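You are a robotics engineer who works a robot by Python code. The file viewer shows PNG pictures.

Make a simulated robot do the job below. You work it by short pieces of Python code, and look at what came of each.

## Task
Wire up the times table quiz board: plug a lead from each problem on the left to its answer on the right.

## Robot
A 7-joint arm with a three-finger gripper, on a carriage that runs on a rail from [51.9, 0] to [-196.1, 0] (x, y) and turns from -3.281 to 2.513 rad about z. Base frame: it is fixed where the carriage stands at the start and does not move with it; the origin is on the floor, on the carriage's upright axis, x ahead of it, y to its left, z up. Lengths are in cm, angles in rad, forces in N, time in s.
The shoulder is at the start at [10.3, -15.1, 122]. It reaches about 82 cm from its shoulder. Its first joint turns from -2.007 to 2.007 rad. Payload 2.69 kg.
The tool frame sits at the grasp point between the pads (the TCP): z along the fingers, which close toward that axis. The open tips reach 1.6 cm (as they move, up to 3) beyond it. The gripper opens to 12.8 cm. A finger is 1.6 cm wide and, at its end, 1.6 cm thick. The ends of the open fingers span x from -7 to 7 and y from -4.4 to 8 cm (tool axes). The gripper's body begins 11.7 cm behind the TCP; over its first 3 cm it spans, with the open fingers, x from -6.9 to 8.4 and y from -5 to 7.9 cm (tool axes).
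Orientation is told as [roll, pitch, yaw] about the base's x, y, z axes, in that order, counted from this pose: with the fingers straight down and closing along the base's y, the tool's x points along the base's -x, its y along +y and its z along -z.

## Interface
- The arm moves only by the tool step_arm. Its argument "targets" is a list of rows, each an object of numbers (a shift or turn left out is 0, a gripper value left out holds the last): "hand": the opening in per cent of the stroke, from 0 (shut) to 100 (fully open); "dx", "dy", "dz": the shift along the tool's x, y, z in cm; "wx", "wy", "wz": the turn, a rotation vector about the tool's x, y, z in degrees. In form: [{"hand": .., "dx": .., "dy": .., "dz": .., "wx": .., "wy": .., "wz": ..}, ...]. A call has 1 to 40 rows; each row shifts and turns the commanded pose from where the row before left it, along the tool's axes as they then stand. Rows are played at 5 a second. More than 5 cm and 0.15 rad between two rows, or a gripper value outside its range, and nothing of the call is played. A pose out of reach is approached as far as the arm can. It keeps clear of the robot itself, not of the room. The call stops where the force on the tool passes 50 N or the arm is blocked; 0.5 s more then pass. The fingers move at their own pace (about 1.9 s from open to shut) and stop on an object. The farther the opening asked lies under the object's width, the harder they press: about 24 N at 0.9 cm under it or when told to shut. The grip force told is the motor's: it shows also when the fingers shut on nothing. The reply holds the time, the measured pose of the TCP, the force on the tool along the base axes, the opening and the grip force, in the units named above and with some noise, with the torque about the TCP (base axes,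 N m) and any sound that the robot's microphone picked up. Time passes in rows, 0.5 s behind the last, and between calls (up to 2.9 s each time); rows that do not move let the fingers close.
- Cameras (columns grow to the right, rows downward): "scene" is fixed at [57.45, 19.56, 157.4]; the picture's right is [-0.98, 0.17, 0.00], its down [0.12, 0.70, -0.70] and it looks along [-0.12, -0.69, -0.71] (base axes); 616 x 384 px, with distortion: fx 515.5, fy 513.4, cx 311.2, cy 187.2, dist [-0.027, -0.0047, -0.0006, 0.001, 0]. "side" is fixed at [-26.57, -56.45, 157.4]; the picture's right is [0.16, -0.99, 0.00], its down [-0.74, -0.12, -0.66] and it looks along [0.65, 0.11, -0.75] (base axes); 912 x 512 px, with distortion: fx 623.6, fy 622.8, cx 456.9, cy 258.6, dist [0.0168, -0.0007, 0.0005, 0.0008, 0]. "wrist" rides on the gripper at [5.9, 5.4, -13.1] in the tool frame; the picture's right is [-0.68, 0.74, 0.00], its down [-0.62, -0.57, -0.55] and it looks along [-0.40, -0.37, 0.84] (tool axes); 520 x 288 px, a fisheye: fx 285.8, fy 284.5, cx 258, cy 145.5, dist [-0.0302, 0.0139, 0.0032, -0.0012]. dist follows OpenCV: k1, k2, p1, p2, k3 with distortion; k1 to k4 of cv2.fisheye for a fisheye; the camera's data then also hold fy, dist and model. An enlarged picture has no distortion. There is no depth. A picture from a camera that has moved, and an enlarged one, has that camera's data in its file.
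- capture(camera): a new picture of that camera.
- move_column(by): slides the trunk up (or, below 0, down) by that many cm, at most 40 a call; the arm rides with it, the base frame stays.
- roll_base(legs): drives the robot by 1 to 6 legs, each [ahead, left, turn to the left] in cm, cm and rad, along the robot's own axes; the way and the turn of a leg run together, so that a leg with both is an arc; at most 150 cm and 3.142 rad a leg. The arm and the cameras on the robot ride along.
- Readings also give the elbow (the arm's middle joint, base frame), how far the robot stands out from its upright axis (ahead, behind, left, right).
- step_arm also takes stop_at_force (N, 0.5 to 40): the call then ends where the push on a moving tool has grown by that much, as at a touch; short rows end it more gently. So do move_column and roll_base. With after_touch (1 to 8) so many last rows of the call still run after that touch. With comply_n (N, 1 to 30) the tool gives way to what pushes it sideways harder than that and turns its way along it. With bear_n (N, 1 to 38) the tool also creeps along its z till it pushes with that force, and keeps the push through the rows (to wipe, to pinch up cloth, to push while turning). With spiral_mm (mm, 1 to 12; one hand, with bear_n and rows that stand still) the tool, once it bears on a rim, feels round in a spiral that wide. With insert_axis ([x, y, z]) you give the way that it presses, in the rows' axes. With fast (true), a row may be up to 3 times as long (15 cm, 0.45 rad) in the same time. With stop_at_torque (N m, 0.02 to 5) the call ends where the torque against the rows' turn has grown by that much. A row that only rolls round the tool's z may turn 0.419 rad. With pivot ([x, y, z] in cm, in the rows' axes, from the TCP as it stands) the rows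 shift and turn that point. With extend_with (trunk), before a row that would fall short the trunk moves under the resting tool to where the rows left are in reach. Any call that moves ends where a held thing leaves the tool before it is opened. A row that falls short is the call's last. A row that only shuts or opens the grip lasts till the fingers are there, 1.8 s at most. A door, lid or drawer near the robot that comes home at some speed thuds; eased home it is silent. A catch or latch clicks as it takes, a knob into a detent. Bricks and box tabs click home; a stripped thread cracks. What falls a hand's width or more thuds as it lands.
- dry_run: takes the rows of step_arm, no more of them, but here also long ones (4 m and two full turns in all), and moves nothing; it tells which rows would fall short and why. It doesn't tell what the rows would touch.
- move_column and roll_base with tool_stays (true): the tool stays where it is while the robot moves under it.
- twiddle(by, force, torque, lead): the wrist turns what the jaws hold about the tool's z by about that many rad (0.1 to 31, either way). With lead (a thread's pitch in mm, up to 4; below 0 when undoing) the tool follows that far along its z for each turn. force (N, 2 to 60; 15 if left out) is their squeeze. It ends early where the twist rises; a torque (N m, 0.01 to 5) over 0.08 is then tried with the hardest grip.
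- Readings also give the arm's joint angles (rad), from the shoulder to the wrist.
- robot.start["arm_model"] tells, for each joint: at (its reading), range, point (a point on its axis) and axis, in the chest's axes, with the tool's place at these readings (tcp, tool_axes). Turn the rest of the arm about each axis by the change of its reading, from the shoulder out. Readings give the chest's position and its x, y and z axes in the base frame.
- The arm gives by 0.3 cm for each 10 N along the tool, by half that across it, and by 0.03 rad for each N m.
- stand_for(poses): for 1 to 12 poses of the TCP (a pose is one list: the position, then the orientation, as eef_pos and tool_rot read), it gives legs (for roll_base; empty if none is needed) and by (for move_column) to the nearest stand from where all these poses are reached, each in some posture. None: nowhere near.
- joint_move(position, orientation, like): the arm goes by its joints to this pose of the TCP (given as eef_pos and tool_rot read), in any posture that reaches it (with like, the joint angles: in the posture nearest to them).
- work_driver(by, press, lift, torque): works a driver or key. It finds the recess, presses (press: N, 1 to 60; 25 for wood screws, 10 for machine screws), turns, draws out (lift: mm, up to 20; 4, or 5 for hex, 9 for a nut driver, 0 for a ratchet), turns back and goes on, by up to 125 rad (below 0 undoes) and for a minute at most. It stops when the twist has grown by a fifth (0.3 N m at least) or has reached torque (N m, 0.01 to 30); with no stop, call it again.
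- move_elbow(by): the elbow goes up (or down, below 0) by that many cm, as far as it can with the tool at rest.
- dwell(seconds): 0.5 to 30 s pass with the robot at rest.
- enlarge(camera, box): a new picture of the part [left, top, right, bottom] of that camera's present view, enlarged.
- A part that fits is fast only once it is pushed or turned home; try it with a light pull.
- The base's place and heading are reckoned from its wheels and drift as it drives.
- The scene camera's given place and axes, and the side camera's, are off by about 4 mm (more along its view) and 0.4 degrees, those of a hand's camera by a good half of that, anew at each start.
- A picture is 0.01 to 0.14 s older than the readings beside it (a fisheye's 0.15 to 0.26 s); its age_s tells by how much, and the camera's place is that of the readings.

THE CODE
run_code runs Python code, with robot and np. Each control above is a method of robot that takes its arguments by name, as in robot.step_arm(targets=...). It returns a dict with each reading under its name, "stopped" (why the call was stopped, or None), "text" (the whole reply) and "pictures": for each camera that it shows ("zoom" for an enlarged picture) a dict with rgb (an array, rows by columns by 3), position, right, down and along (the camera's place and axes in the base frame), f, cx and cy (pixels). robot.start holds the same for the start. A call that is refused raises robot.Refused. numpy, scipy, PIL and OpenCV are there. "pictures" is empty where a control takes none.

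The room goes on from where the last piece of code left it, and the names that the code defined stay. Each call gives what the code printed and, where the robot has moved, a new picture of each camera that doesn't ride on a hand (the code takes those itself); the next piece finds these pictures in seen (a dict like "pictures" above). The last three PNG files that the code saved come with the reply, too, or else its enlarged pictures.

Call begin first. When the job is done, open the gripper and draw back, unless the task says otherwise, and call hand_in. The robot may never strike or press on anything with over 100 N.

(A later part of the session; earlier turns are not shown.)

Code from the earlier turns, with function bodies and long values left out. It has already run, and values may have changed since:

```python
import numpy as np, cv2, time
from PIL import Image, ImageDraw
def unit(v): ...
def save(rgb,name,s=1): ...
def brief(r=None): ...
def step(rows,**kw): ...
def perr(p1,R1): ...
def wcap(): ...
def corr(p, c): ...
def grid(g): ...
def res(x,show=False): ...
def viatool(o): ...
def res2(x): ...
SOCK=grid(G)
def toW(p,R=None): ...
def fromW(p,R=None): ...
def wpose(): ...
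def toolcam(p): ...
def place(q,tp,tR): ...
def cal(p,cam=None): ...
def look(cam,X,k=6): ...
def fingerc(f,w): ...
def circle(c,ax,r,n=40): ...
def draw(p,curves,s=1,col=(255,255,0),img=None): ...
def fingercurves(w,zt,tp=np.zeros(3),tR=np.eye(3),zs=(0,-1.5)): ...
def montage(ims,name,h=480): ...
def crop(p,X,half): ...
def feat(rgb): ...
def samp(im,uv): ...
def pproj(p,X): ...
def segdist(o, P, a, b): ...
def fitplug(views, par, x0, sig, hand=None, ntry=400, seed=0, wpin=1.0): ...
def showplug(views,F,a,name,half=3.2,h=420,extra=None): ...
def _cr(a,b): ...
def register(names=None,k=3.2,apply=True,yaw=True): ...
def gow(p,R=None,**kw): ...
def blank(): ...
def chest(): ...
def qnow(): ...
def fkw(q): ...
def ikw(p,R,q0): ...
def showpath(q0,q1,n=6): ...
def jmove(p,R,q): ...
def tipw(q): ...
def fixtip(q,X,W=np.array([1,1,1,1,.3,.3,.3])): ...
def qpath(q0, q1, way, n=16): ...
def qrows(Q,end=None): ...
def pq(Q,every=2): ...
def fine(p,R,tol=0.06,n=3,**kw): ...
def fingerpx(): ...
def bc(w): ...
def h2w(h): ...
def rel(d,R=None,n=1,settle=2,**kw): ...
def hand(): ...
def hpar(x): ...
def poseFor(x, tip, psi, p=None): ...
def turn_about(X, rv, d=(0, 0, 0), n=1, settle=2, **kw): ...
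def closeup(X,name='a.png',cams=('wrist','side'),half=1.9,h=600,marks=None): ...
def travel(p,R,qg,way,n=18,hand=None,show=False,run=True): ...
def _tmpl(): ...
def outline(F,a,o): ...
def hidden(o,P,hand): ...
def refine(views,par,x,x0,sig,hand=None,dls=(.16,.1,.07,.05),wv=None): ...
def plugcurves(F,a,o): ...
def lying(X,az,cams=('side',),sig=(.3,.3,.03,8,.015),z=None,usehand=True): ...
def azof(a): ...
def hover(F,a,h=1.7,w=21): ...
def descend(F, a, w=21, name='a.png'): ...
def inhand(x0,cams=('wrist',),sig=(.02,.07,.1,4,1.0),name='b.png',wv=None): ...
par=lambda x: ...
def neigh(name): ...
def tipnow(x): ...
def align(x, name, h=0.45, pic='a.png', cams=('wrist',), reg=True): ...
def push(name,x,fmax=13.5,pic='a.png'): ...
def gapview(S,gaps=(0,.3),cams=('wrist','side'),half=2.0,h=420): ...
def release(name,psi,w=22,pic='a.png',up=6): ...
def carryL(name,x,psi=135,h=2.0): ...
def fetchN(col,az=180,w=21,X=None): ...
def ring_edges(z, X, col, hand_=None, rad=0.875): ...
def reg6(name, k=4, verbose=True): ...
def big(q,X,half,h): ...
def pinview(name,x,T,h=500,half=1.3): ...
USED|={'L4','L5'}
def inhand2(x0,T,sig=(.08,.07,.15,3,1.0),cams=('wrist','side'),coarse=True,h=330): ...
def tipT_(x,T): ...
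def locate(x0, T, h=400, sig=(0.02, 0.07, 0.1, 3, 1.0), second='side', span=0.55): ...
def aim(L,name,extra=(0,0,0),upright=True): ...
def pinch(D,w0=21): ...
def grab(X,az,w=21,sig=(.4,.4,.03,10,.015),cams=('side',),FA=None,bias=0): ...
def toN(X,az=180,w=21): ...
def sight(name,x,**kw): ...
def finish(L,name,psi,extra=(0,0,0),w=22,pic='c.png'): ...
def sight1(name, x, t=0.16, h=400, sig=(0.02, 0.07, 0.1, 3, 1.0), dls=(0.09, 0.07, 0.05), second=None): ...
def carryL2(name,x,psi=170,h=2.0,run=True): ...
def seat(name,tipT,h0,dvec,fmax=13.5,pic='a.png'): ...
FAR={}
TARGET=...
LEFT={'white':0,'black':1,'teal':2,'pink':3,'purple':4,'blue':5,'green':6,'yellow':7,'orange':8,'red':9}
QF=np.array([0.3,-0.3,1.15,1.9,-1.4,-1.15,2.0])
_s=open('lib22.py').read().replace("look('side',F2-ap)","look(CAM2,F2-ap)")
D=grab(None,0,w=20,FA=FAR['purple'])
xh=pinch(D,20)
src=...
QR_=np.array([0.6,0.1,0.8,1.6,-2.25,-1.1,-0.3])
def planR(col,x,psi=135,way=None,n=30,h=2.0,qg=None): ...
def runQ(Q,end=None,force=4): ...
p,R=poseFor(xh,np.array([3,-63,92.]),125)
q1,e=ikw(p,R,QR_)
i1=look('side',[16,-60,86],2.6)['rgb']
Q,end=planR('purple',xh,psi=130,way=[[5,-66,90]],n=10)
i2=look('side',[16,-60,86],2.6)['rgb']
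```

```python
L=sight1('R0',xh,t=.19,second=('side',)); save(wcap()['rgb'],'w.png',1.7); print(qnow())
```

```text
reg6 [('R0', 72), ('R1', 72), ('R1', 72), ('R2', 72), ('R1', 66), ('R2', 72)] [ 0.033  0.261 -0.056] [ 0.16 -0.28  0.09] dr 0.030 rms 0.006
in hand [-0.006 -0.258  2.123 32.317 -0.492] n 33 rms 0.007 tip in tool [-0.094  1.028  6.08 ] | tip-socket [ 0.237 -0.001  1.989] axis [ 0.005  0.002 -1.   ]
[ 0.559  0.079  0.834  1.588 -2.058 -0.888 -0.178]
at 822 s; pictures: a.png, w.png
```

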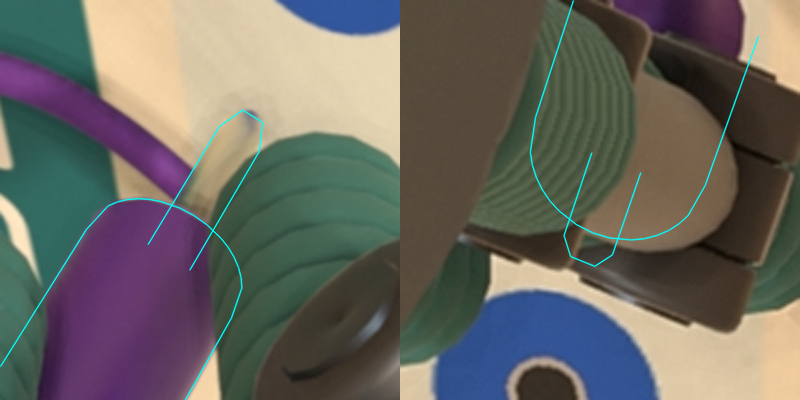

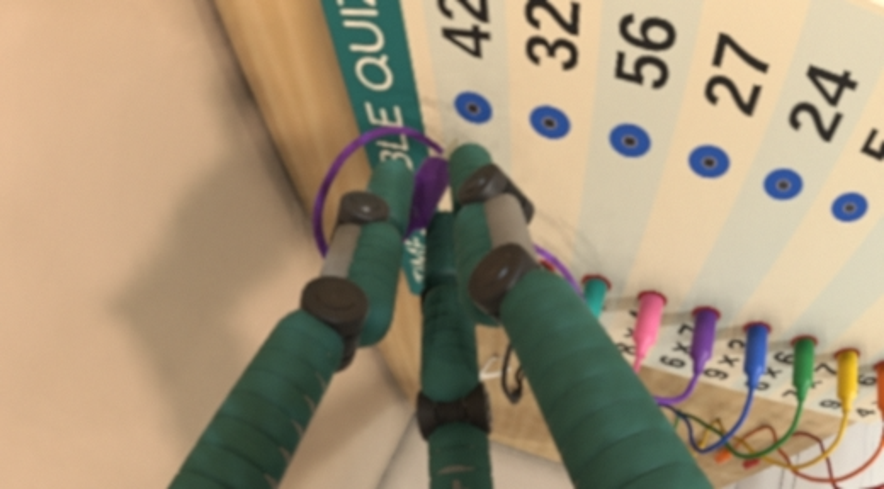

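```python
h=aim(L,'R0'); rel([0,0,-(h-.5)],n=4,stop_at_force=3); brief()
montage([big(look('wrist',SOCK['R0']+[0,0,1],3.2),SOCK['R0']+[0,0,1],4,450)['rgb'],big(look('side',SOCK['R0']+[0,0,1],5),SOCK['R0']+[0,-1,1],5,450)['rgb']],'a.png',450)
```

```text
t 826.0 pos [8.96, -64.34, 85.41] rot [-0.566, 0.008, 0.689] F [-0.08, 0.16, -0.07] w 1.71 g 23.9 stop None
at 826 s; pictures: scene, side, a.png
```

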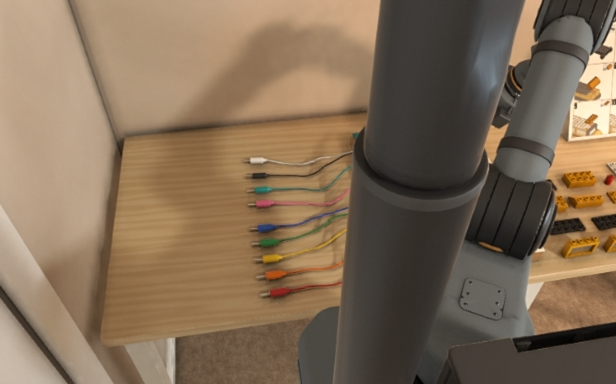

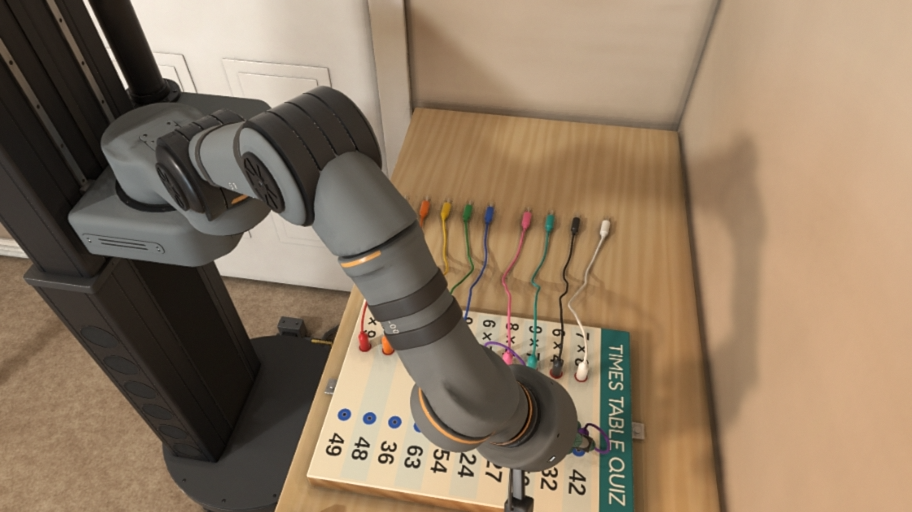

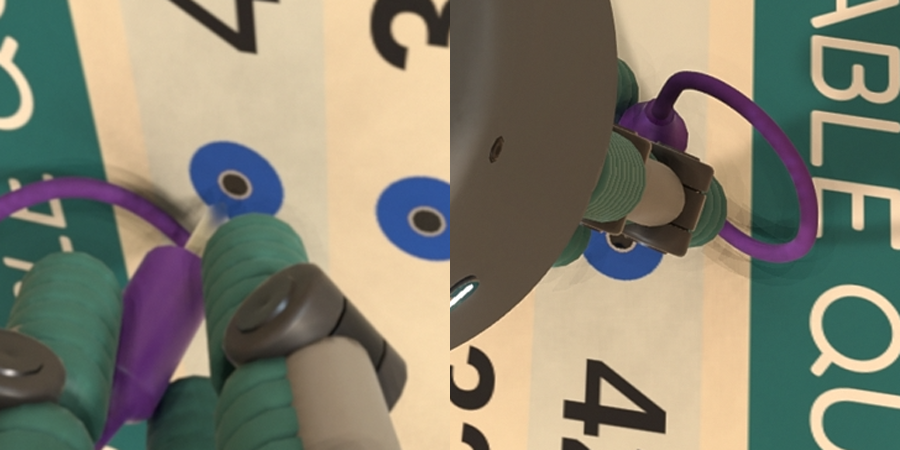

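```python
ok=seat('R0',L['tipT'],.5,L['d'],pic='c.png'); print(ok)
if ok:
    USED.add('R0'); release('R0',130,pic='c.png')
    rel([0,10,6],n=5,stop_at_force=4); rel([0,12,2],n=4); brief()
    save(look('side',[20,-58,80],2.4)['rgb'],'a.png'); save(wcap()['rgb'],'w.png',1.5)
```

```text
0.59:1.8(0.4,-0.3) 0.61:3.9(0.6,-0.4) 0.86:3.2(0.4,-0.2) 1.15:3.5(0.5,-0.6) 1.14:6.9(1.0,0.1) 1.18:10.1(0.8,0.2) 1.42:11.1(1.6,-0.3) 1.71:9.9(2.0,-1.0) 1.93:10.0(1.9,-1.8) 1.94:14.9(2.9,-0.1)
t 845.3 pos [8.91, -64.27, 83.0] rot [-0.577, 0.01, 0.693] F [2.91, -0.09, 14.93] w 1.64 g 23.4 stop None
True
t 852.0 pos [6.1, -60.91, 90.14] rot [-0.564, 0.002, 0.693] F [0.01, -0.12, 0.21] w 2.85 g 0.1 stop None
register 3 rings; shift [0.052 0.08  0.024] yaw -0.0000 rms 0.002
t 858.8 pos [6.27, -38.84, 98.23] rot [-0.566, 0.003, 0.69] F [0.17, 0.71, -0.33] w 2.85 g 0.1 stop None
at 859 s; pictures: scene, side, c.png, a.png, w.png
```

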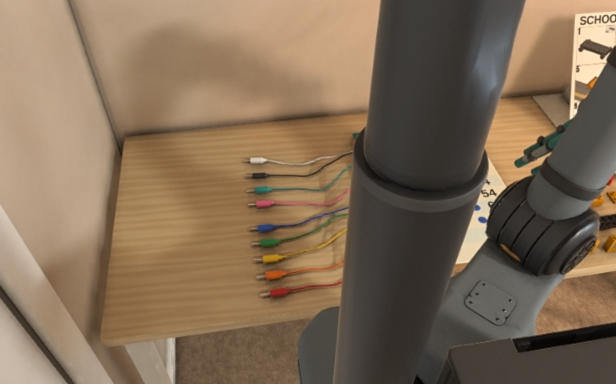

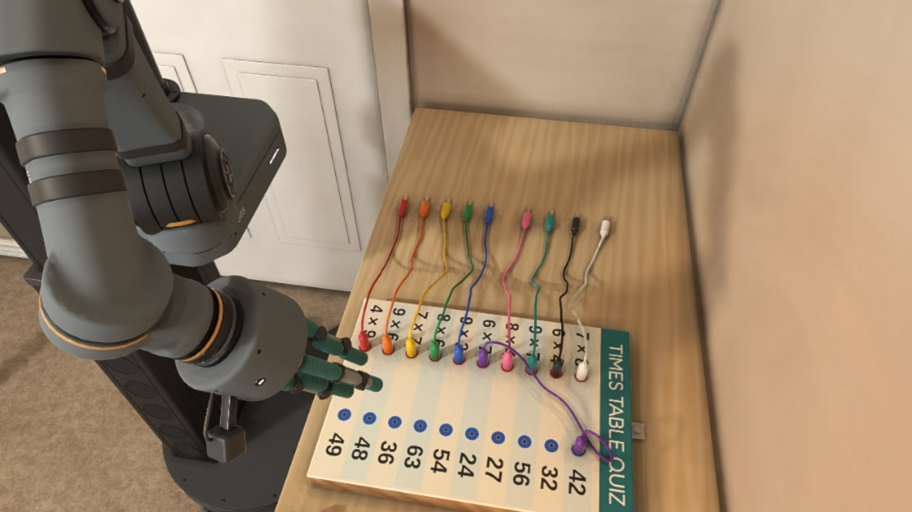

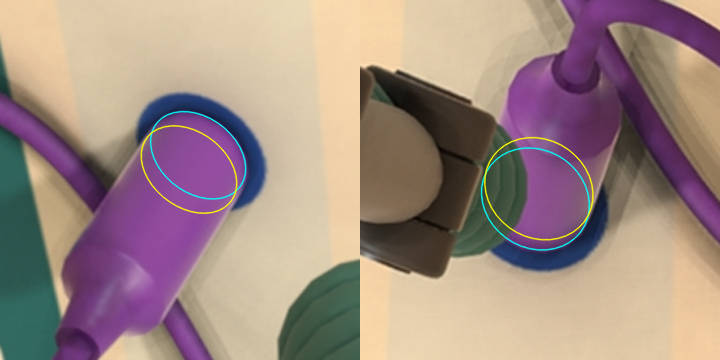

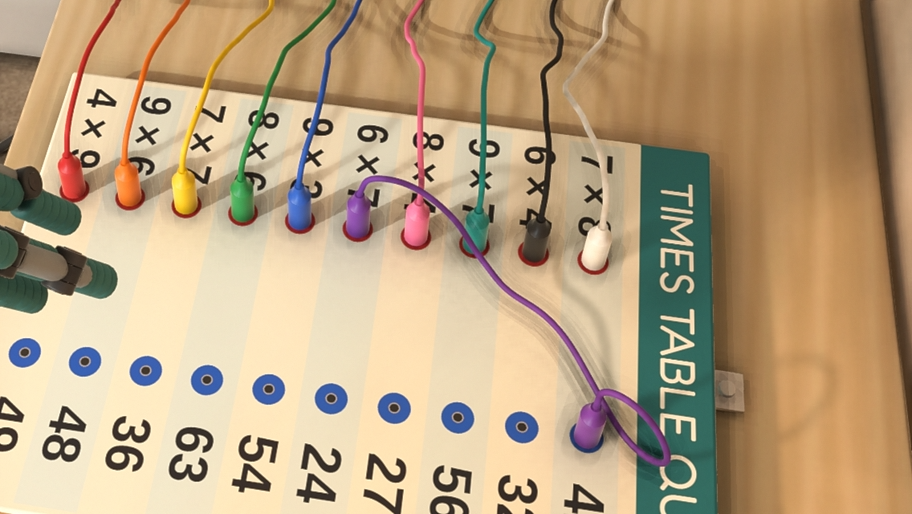

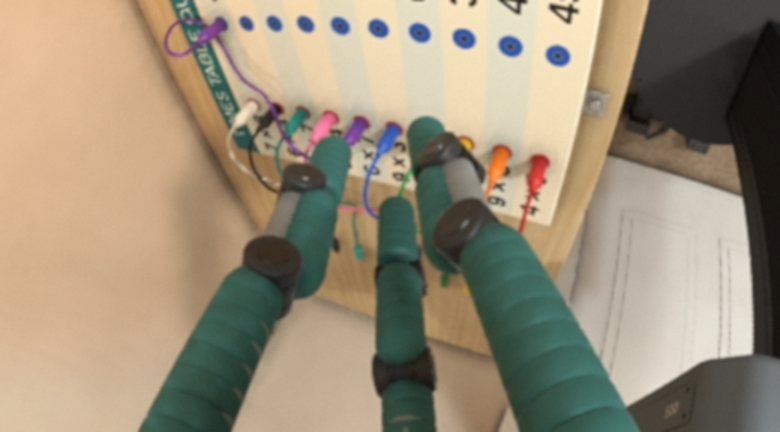

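```python
src=r'''
AL=28; SG=2.42
def pickF(col,w=20,qg=None,remeasure=('side',)):
    F,a=FAR[col]
    if remeasure:
        F2,a2,s,vs=lying(F-a*1.4,azof(a),remeasure,sig=(.3,.3,.03,5,.02)); print('moved',F2-F)
        if s>.22: FAR[col]=(F2,a2); F,a=F2,a2
        i0=showplug(vs,F2,a2,None,h=300)
        if s<=.22 or np.linalg.norm(F2-F)>.7: montage(i0,'a.png',300); raise RuntimeError('look at the plug')
    ph,Rh=hover(F,a,h=8,w=w); t=tipw(qnow())
    travel(ph,Rh,QF if qg is None else qg,[[t[0]+3,t[1],max(97,t[2])],[40,(t[1]+3*F[1])/4,97]],n=26,hand=26)
    D=grab(None,0,w=w,FA=(F,a)); return pinch(D,w)
def swing(col,x,psi=130,over=6,ztop=104,force=4):
    name=TARGET[col]; S=SOCK[name]; Lk=SOCK['L%d'%LEFT[col]]; t=tipw(qnow()); y=lambda f:Lk[1]+(S[1]-Lk[1])*f
    p,R=poseFor(x,np.array([S[0]-over,y(.85),ztop-9.]),psi-5); q1,e=ikw(p,R,QR_)
    if e>2e-3: raise RuntimeError('no ik')
    way=[[t[0]-3,t[1],88],[42,(t[1]+Lk[1])/2,97],[31,y(.15),ztop-1],[20,y(.4),ztop+1],[12,y(.65),ztop]]
    Q=qpath(qnow(),q1,way,28); top=Lk+[0,0,3.8]; F_,a_=hpar(x)
    sp=[np.linalg.norm(fkw(q)[0]+fkw(q)[1]@(F_-a_*3.8)-top) for q in Q]; print('span',np.round(sp[::3]),round(sp[-1]))
    if max(sp[4:])>28.5: raise RuntimeError('too taut')
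    runQ(Q,(p,R),force)
    p,R=poseFor(x,S+[0,0,13],psi); gow(p,R,step_=1.5,settle=0,stop_at_force=force)
    p,R=poseFor(x,S+[0,0,2],psi); gow(p,R,step_=1.5,settle=3,stop_at_force=force); print(qnow())
def sightR(col,x,t=.19):
    L=sight1(TARGET[col],x,t=t); a=np.array(Image.open('a.png')); montage([a,wcap()['rgb']],'a.png',400); return L
def leave(y=-40):
    tp=wpose()[0]; r=rel([0,5,6],n=5,stop_at_force=4)
    if r['stopped']: brief(); raise RuntimeError('caught')
    tp=wpose()[0]
    if tp[1]<y: gow([tp[0],y,tp[2]+1])
'''
open('lib26.py','w').write(src); exec(src)
xh=pickF('pink'); swing('pink',xh); L=sightR('pink',xh)
```

```text
lying ('side',) [ 55.47  -55.492  76.784] az -2.4 pitch 0.009 score 0.53 n 61 rms 0.007
moved [ 0.032  0.269 -0.   ]
lying ('wrist',) [ 55.214 -55.743  76.77 ] az -2.3 pitch 0.000 score 0.63 n 46 rms 0.006
corr [-0.233 -0.107  0.   ] height 1.72
touch: finger centre over table 0.83 [0.07, 0.35, 0.61]
lying ('wrist',) [ 55.327 -55.73   76.694] az -2.3 pitch 0.001 score 0.64 n 55 rms 0.011
off: along 0.05 across -0.09
t 881.3 pos [51.14, -55.51, 80.73] rot [1.081, 0.0, -1.619] F [-0.09, -0.04, 0.2] w 1.63 g 23.8 stop None
lifted [-0.007 -0.286  2.237 29.072 -0.603] n 33 rms 0.011
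span [30. 28. 26. 24. 23. 23. 23. 24. 25. 25.] 25
[ 0.618  0.016  0.754  1.728 -2.11  -0.812 -0.209]
reg6 [('R1', 72), ('R2', 58), ('R2', 72), ('R3', 72), ('R2', 72), ('R3', 72)] [-0.003  0.011 -0.075] [-0.02 -0.21  0.07] dr 0.030 rms 0.005
in hand [-0.008 -0.296  2.215 29.413 -0.557] n 32 rms 0.009 tip in tool [-0.101  0.861  6.27 ] | tip-socket [ 0.106 -0.088  1.793] axis [-0.001  0.002 -1.   ]
at 916 s; pictures: scene, side, b.png, a.png
```

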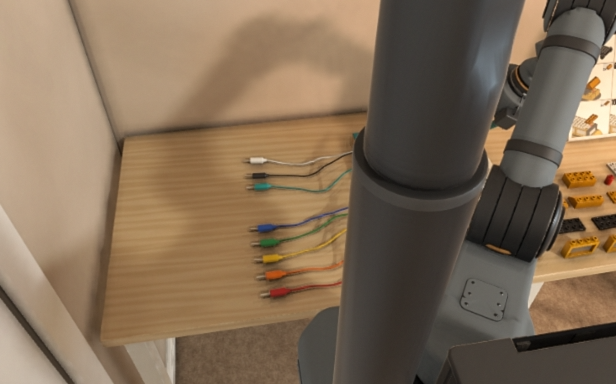

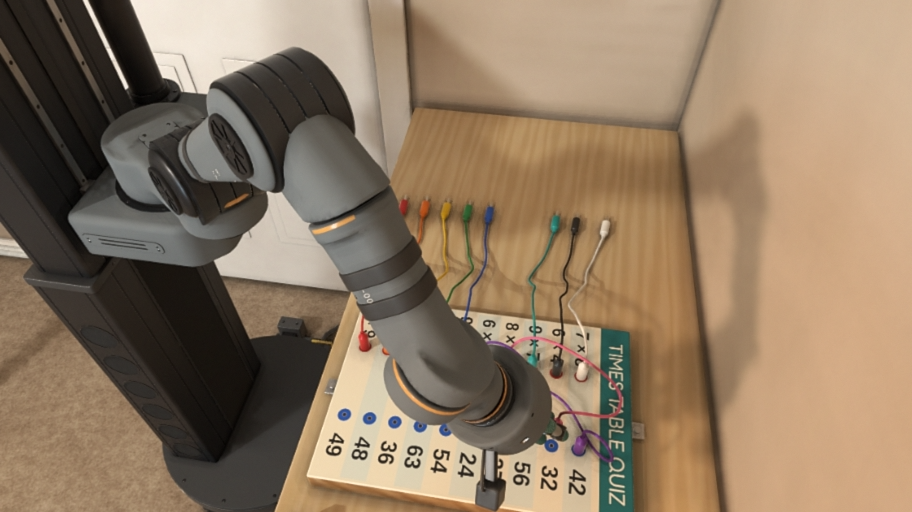

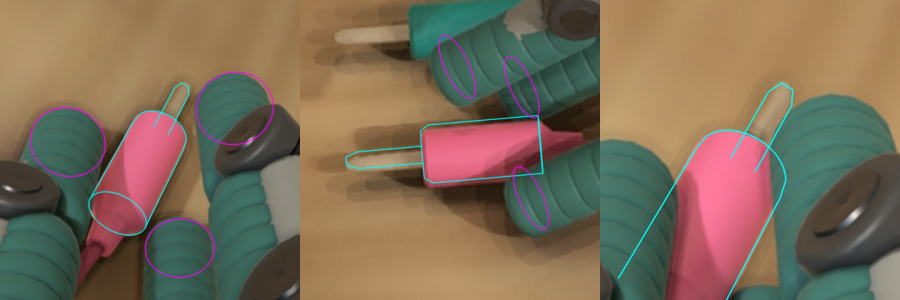

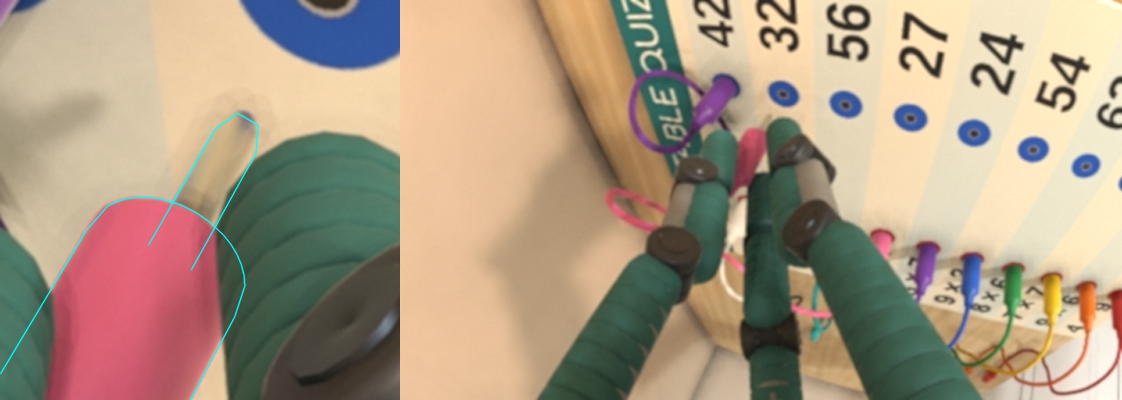

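```python
finish(L,'R1',130,extra=unit(L['d']*[1,1,0])*.04); leave()
save(look('side',[30,-60,80],2.0)['rgb'],'a.png')
```

```text
stop at depth 0.18 (0.23 by sight); along sight -0.35; off [ 0.225 -0.199  0.   ]
stop at depth -0.22 (-0.15 by sight); along sight 0.19; off [-0.072  0.045  0.   ]
stop at depth 0.08 (0.09 by sight); along sight -0.15; off [ 0.103 -0.07   0.   ]
stop at depth -0.17 (-0.15 by sight); along sight 0.19; off [-0.184  0.09   0.   ]
0.54:3.5(-0.9,1.5) 0.78:2.1(-1.1,1.2) 0.84:2.7(-1.6,-0.1) 1.08:4.7(-0.8,0.6) 1.16:6.6(-0.6,1.2) 1.42:10.1(-0.7,1.1) 1.66:7.7(-0.8,0.5) 1.77:8.0(-1.6,0.5) 1.80:13.4(-0.5,1.2) 1.84:17.5(0.2,1.6)
t 953.7 pos [9.04, -60.73, 83.19] rot [-0.522, 0.013, 0.696] F [0.19, 1.56, 17.53] w 1.63 g 23.7 stop None
t 961.0 pos [6.3, -57.63, 90.41] rot [-0.513, 0.003, 0.696] F [-0.27, -0.12, 0.28] w 2.83 g 0.1 stop None
register 3 rings; shift [ 0.062  0.075 -0.065] yaw -0.0000 rms 0.004
at 966 s; pictures: scene, side, c.png, a.png
```

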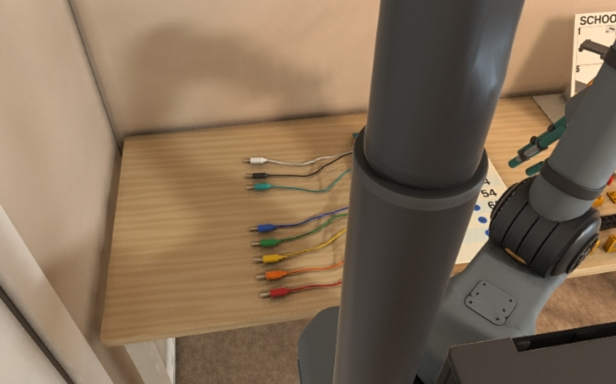

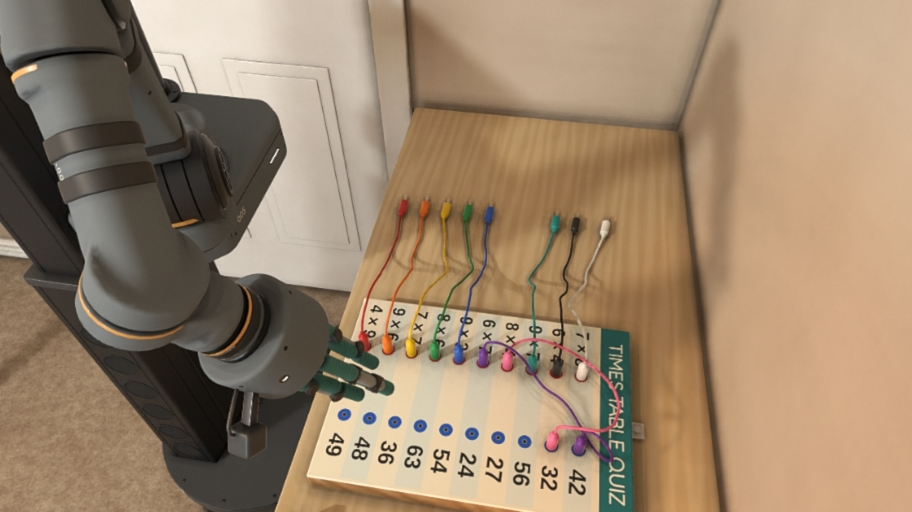

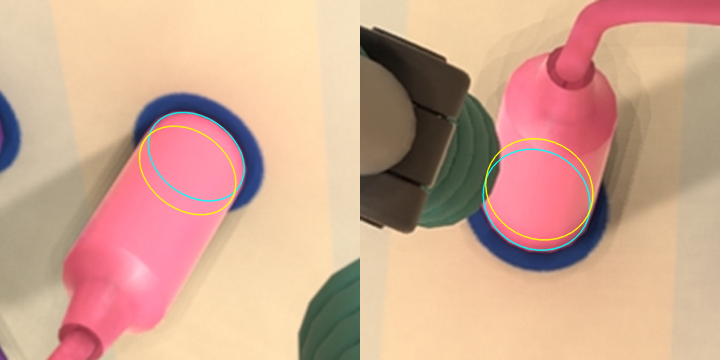

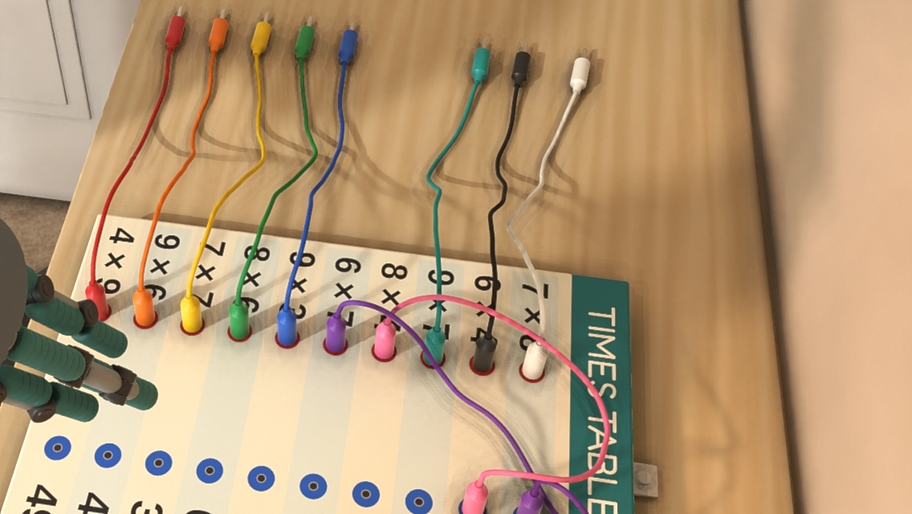

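```python
_s=open('lib24.py').read().replace("settle=2,stop_at_force=3.0)","settle=2,stop_at_force=5.0)").replace("if S[2]-P[2]>.3 and np.linalg.norm((S-P)[:2])<.13 and k>0: break","if S[2]-P[2]>.2 and np.linalg.norm((S-P)[:2])<.15: break").replace("tipT=tipT+T[1].T@dd*t","e=e*min(1,.16/max(np.linalg.norm(e),1e-6)) if np.linalg.norm(e)<.25 else e*.7")
open('lib24.py','w').write(_s); exec(_s)
xh=pickF('white',w=21); swing('white',xh); L=sightR('white',xh,t=.16)
```

```text
lying ('side',) [ 55.557 -69.606  76.77 ] az -7.3 pitch -0.001 score 0.45 n 60 rms 0.008
moved [-0.006 -0.002  0.001]
lying ('wrist',) [ 55.239 -69.566  76.769] az -7.5 pitch 0.000 score 0.51 n 44 rms 0.004
corr [-0.368  0.037  0.   ] height 1.71
touch: finger centre over table 0.70 [-0.18, -0.1, 0.76]
lying ('wrist',) [ 55.321 -69.614  76.563] az -7.5 pitch 0.000 score 0.58 n 55 rms 0.010
off: along 0.07 across -0.09
t 989.3 pos [51.07, -69.15, 80.85] rot [1.088, 0.0, -1.699] F [-0.09, 0.96, -0.12] w 1.66 g 24.2 stop None
lifted [-0.019 -0.204  2.298 29.281 -1.035] n 29 rms 0.010
span [31. 28. 26. 24. 23. 22. 22. 23. 25. 25.] 25
[ 0.679 -0.017  0.681  1.892 -2.037 -0.749 -0.365]
reg6 [('R2', 72), ('R3', 56), ('R3', 72), ('R4', 72), ('R3', 72), ('R4', 72)] [-0.036  0.009  0.103] [-0.38 -0.03 -0.37] dr 0.026 rms 0.004
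in hand [-0.022 -0.186  2.3   28.689 -1.319] n 24 rms 0.008 tip in tool [-0.162  0.96   6.285] | tip-socket [ 0.085 -0.14   1.809] axis [ 0.009 -0.011 -1.   ]
at 1024 s; pictures: scene, side, b.png, a.png
```

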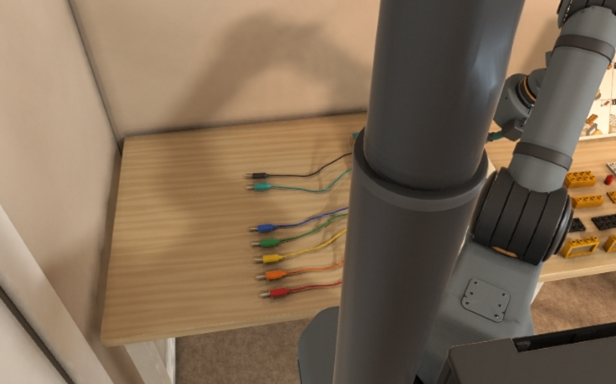

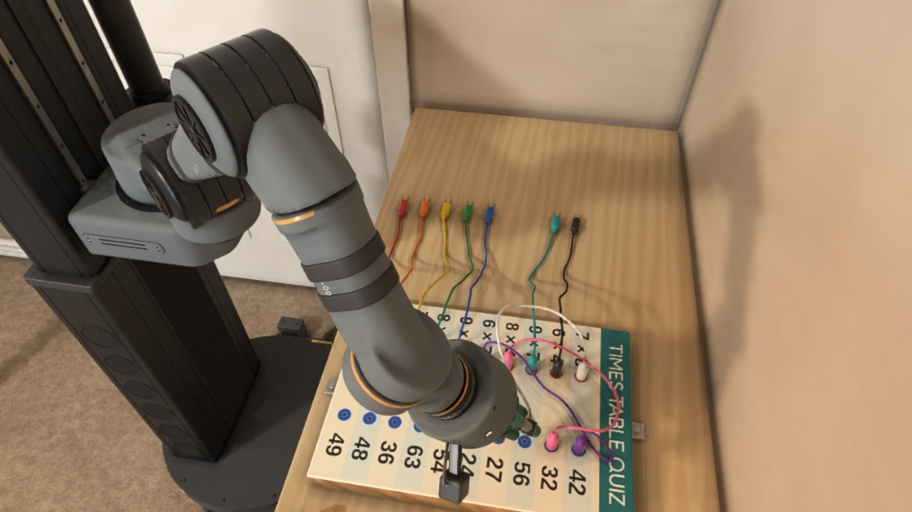

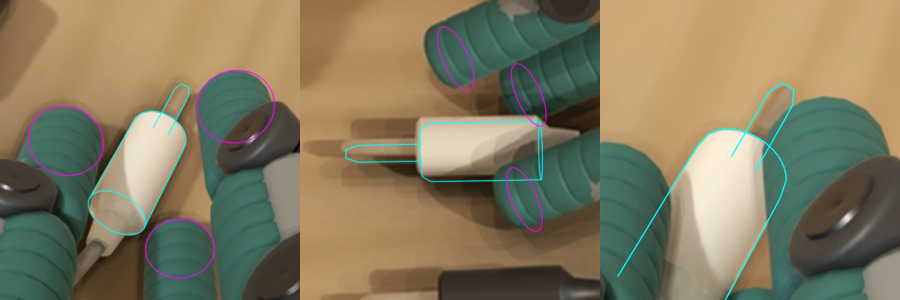

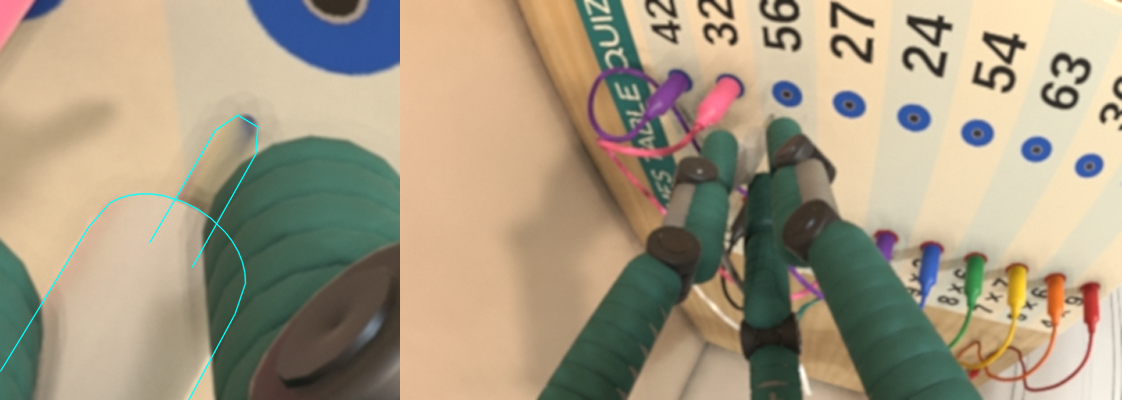

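```python
src=r'''
def ex(L): return unit(L['d']*[1,1,0])*(-1.0*L['tipT'][0]-.012)
'''
open('lib27.py','w').write(src); exec(src)
print(ex(L)); finish(L,'R2',130,extra=ex(L)); leave()
save(look('side',[27,-58,80],2.0)['rgb'],'a.png')
```

```text
[ 0.133 -0.071 -0.   ]
0.57:2.2(-0.7,0.2) 0.69:3.6(-0.2,-0.2) 0.83:2.6(0.0,-0.5) 1.12:2.6(0.1,1.7) 1.28:6.0(0.2,2.0) 1.49:8.3(0.7,1.9) 1.42:10.6(0.9,2.0) 1.73:8.1(0.4,1.7) 1.75:8.8(0.7,2.1) 1.75:13.7(1.3,2.1)
t 1045.6 pos [9.04, -57.42, 83.48] rot [-0.528, 0.017, 0.689] F [1.27, 2.14, 13.71] w 1.66 g 23.9 stop None
t 1052.7 pos [6.36, -54.22, 90.57] rot [-0.513, 0.015, 0.686] F [0.13, 0.66, 0.14] w 2.83 g 0.1 stop None
register 3 rings; shift [-0.003 -0.022  0.061] yaw 0.0000 rms 0.001
at 1058 s; pictures: scene, side, c.png, a.png
```

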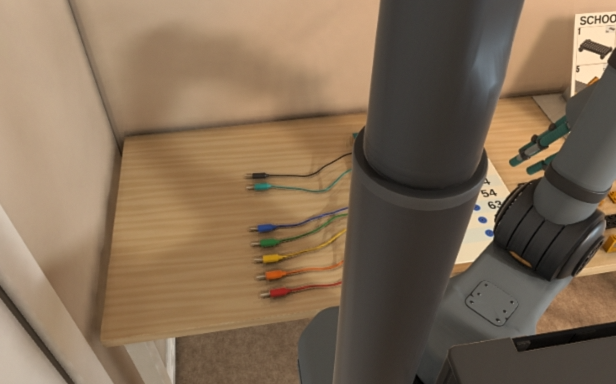

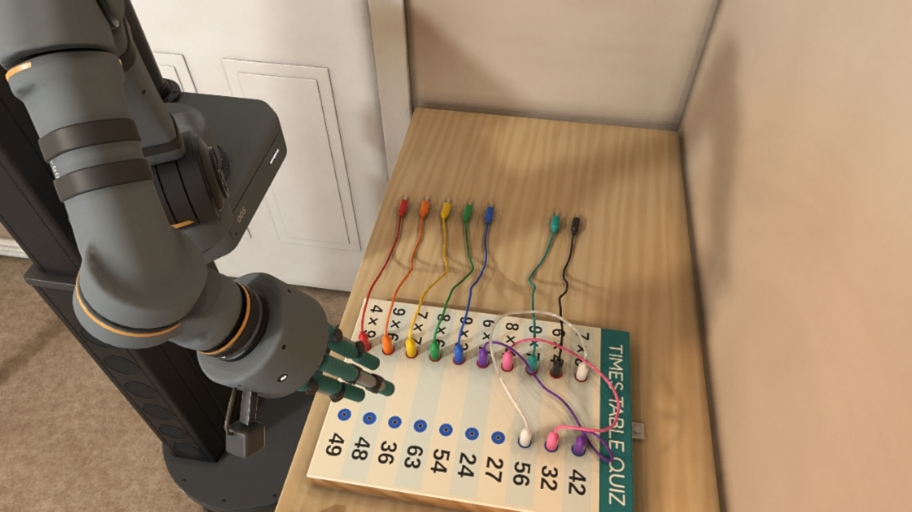

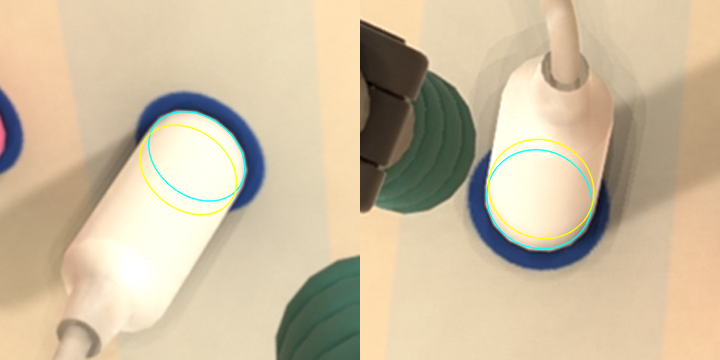

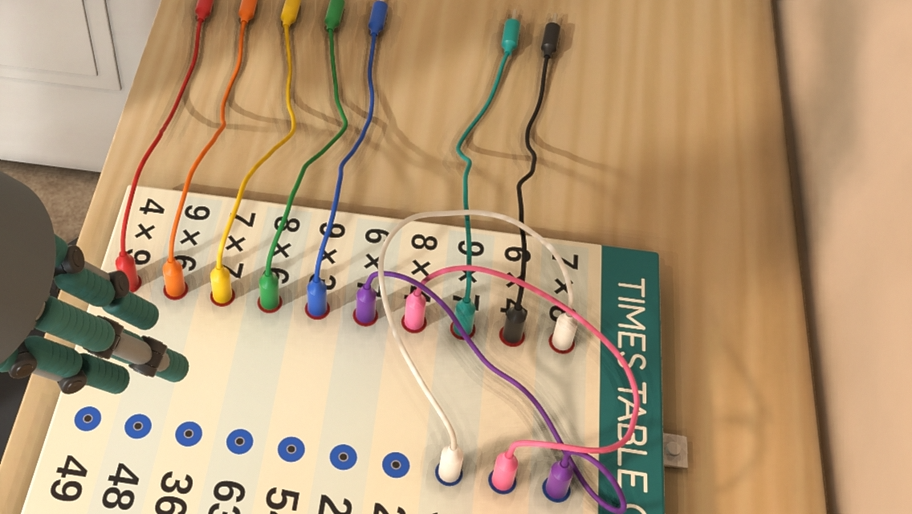

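```python
xh=pickF('blue',w=21); swing('blue',xh); L=sightR('blue',xh,t=.16)
```

```text
lying ('side',) [ 55.744 -48.639  76.782] az -1.3 pitch 0.008 score 0.42 n 63 rms 0.007
moved [ 0.01  -0.001 -0.002]
lying ('wrist',) [ 55.62  -48.804  76.772] az -1.2 pitch 0.001 score 0.57 n 46 rms 0.009
corr [-0.137 -0.139  0.   ] height 1.79
touch: finger centre over table 0.89 [-0.1, -0.57, 0.6]
lying ('wrist',) [ 55.626 -48.728  76.751] az -1.3 pitch 0.001 score 0.47 n 55 rms 0.010
off: along 0.01 across -0.02
t 1080.6 pos [51.36, -48.75, 80.76] rot [1.086, -0.003, -1.595] F [0.05, 0.4, 0.54] w 1.67 g 23.9 stop None
lifted [ 0.    -0.257  2.342 29.715 -0.165] n 34 rms 0.010
span [31. 28. 26. 24. 23. 23. 22. 24. 25. 25.] 25
[ 0.745 -0.035  0.635  2.002 -1.998 -0.752 -0.468]
reg6 [('R3', 72), ('R4', 64), ('R4', 72), ('R5', 72), ('R4', 72), ('R5', 72)] [-0.091  0.103 -0.027] [-0.06 -0.41 -0.02] dr 0.029 rms 0.004
in hand [-0.001 -0.271  2.33  30.098 -0.533] n 34 rms 0.010 tip in tool [-0.084  0.992  6.308] | tip-socket [-0.02  -0.068  1.875] axis [ 0.008  0.008 -1.   ]
at 1115 s; pictures: scene, side, b.png, a.png
```

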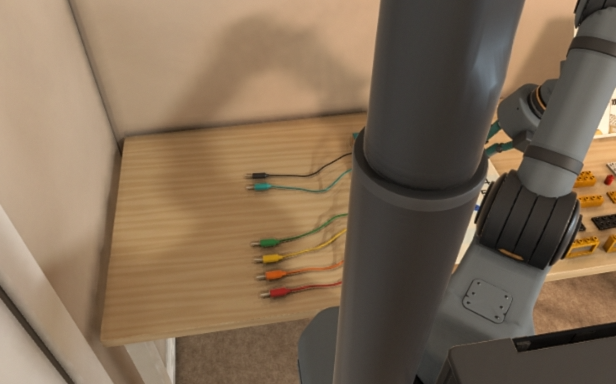

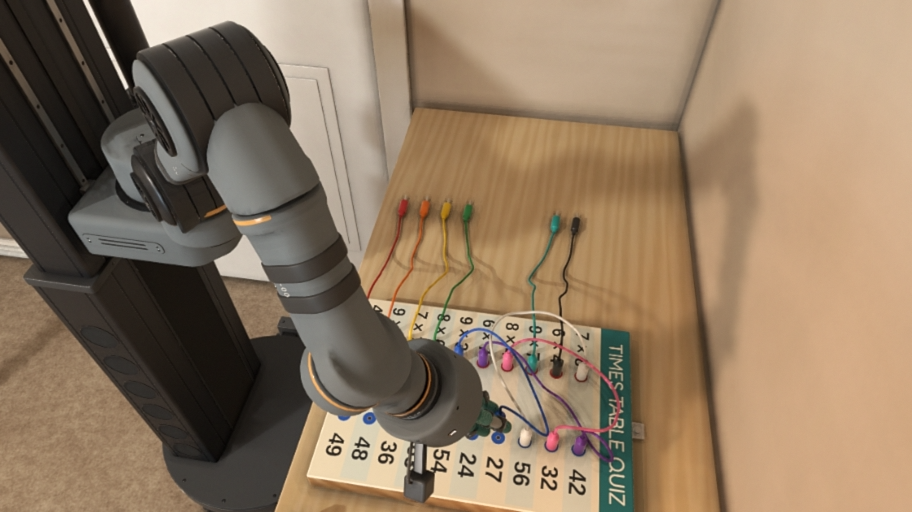

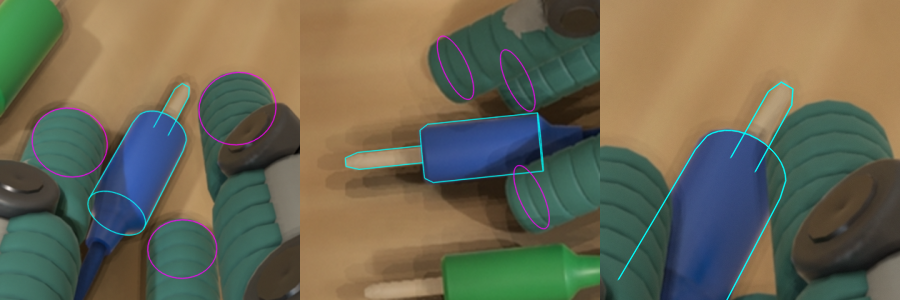

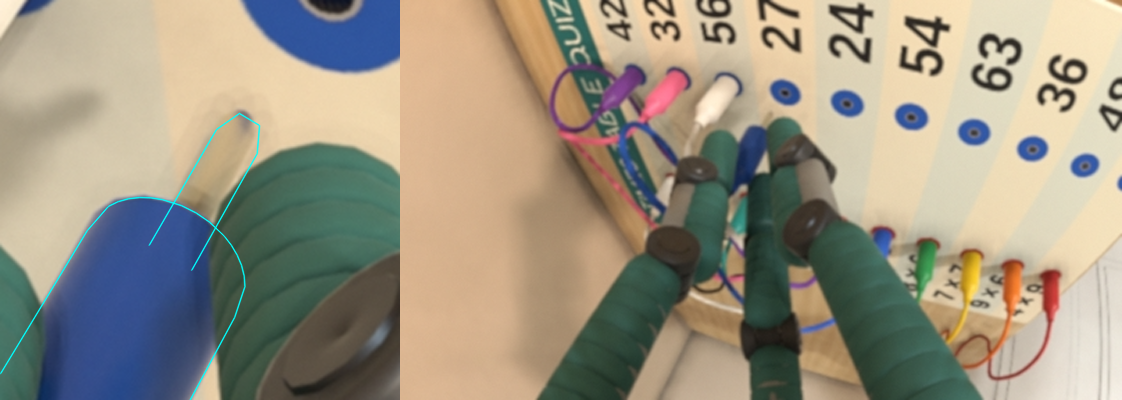

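```python
finish(L,'R3',130,extra=ex(L)); leave()
i0=look('side',[27,-58,80],2.0)['rgb']; save(i0,'a.png')
F,a=FAR['teal']; F2,a2,s,vs=lying(F-a*1.4+[0,-1,0],azof(a),sig=(.4,.5,.03,6,.02)); FAR['teal']=(F2,a2)
xh=pickF('black',w=20)
```

```text
0.58:1.6(0.3,0.2) 0.83:3.9(0.1,-0.3) 0.97:2.6(-0.2,-0.7) 1.18:3.1(0.0,-0.7) 1.22:7.1(0.2,-0.9) 1.25:8.2(0.5,-0.5) 1.47:10.2(0.9,-0.4) 1.63:8.6(0.5,-0.9) 1.79:10.8(0.1,-0.7) 1.80:14.8(0.8,-0.9)
t 1136.8 pos [9.05, -53.71, 83.4] rot [-0.532, 0.008, 0.701] F [0.76, -0.9, 14.76] w 1.64 g 23.9 stop None
t 1143.7 pos [6.33, -50.56, 90.56] rot [-0.516, 0.003, 0.701] F [-0.14, -0.1, -0.43] w 2.85 g 0.0 stop None
register 3 rings; shift [-0.073 -0.121  0.007] yaw -0.0000 rms 0.005
lying ('side',) [ 55.355 -60.714  76.785] az -2.8 pitch 0.011 score 0.38 n 62 rms 0.006
lying ('side',) [ 55.461 -64.336  76.783] az -4.7 pitch 0.010 score 0.29 n 57 rms 0.007
moved [ 0.005  0.008 -0.   ]
lying ('wrist',) [ 55.181 -64.569  76.77 ] az -6.3 pitch 0.000 score 0.38 n 45 rms 0.007
corr [-0.255 -0.399  0.   ] height 1.79
touch: finger centre over table 0.89 [0.06, 0.34, 0.4]
lying ('wrist',) [ 55.279 -64.262  76.751] az -9.0 pitch 0.001 score 0.29 n 49 rms 0.012
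off: along -0.02 across 0.27
t 1171.2 pos [51.23, -63.67, 80.79] rot [1.084, 0.0, -1.654] F [0.05, 0.23, -0.21] w 1.67 g 24.1 stop None
lifted [-0.018 -0.235  2.215 30.563 -1.867] n 30 rms 0.011
at 1171 s; pictures: scene, side, c.png, a.png, b.png
```

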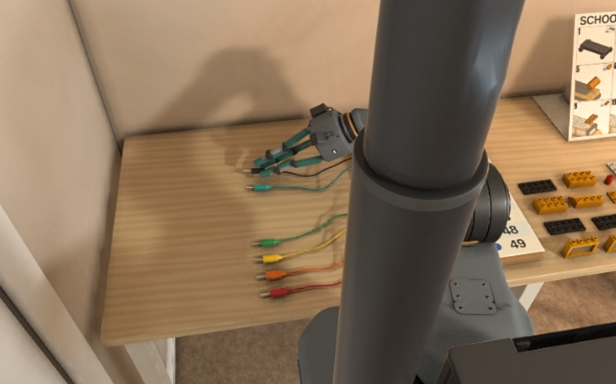

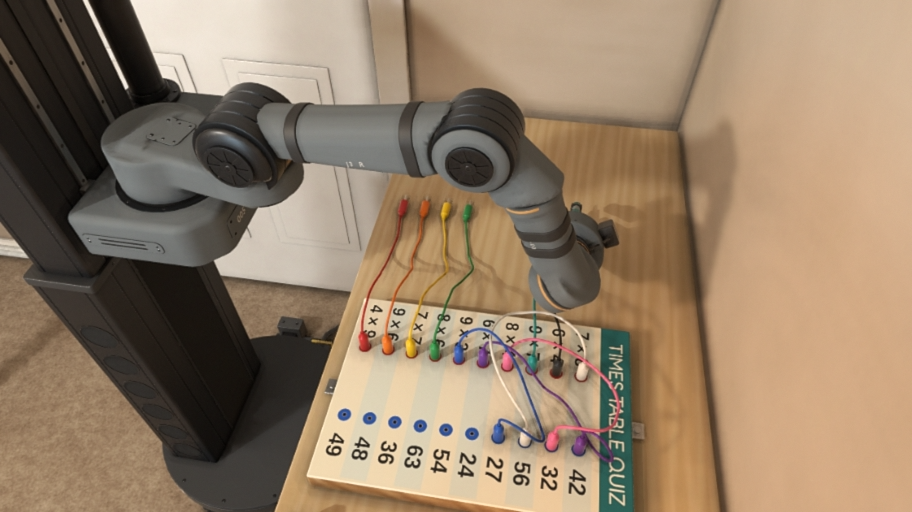

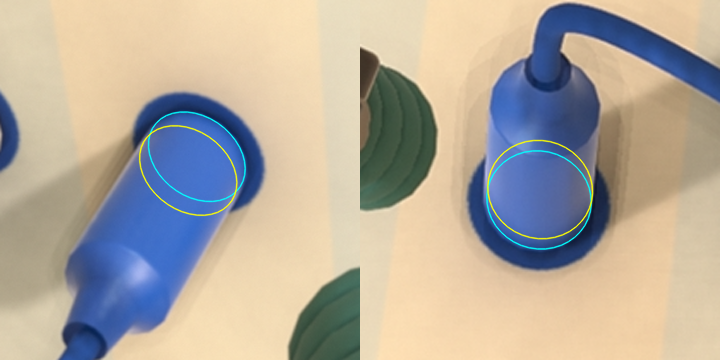

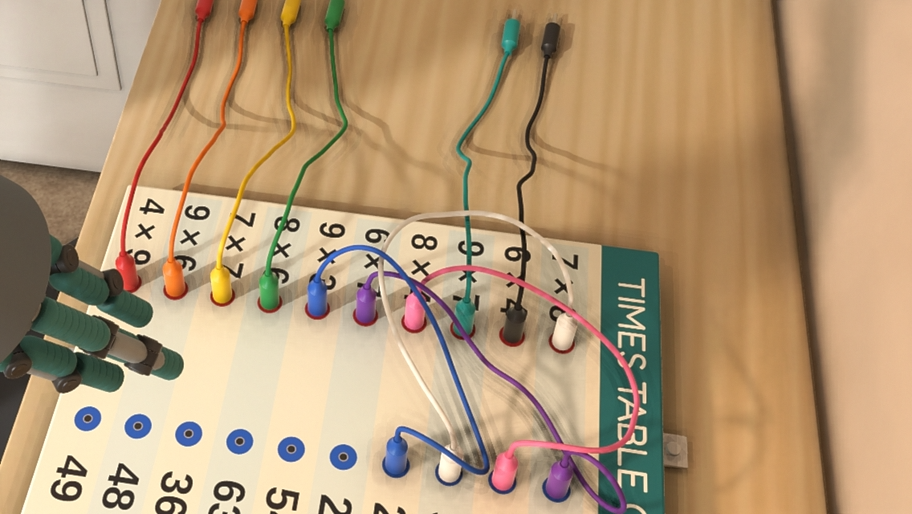

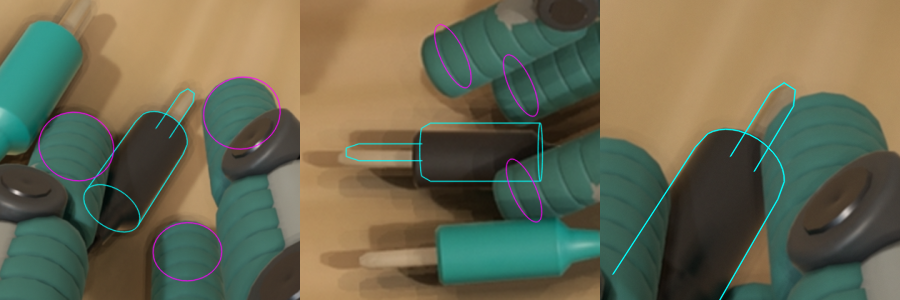

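```python
swing('black',xh,over=5,ztop=103,force=3.5); L=sightR('black',xh,t=.16)
```

```text
span [31. 28. 26. 24. 22. 22. 22. 23. 24. 24.] 25
[ 0.803 -0.035  0.574  2.194 -1.826 -0.686 -0.75 ]
reg6 [('R4', 72), ('R5', 66), ('R5', 72), ('R6', 72), ('R5', 72), ('R6', 72)] [ 0.006  0.123 -0.153] [ 0.1  -0.2   0.03] dr 0.030 rms 0.005
in hand [-0.016 -0.246  2.26  29.853 -2.198] n 31 rms 0.009 tip in tool [-0.218  0.962  6.24 ] | tip-socket [0.219 0.133 1.702] axis [ 0.023 -0.004 -1.   ]
at 1207 s; pictures: scene, side, a.png
```

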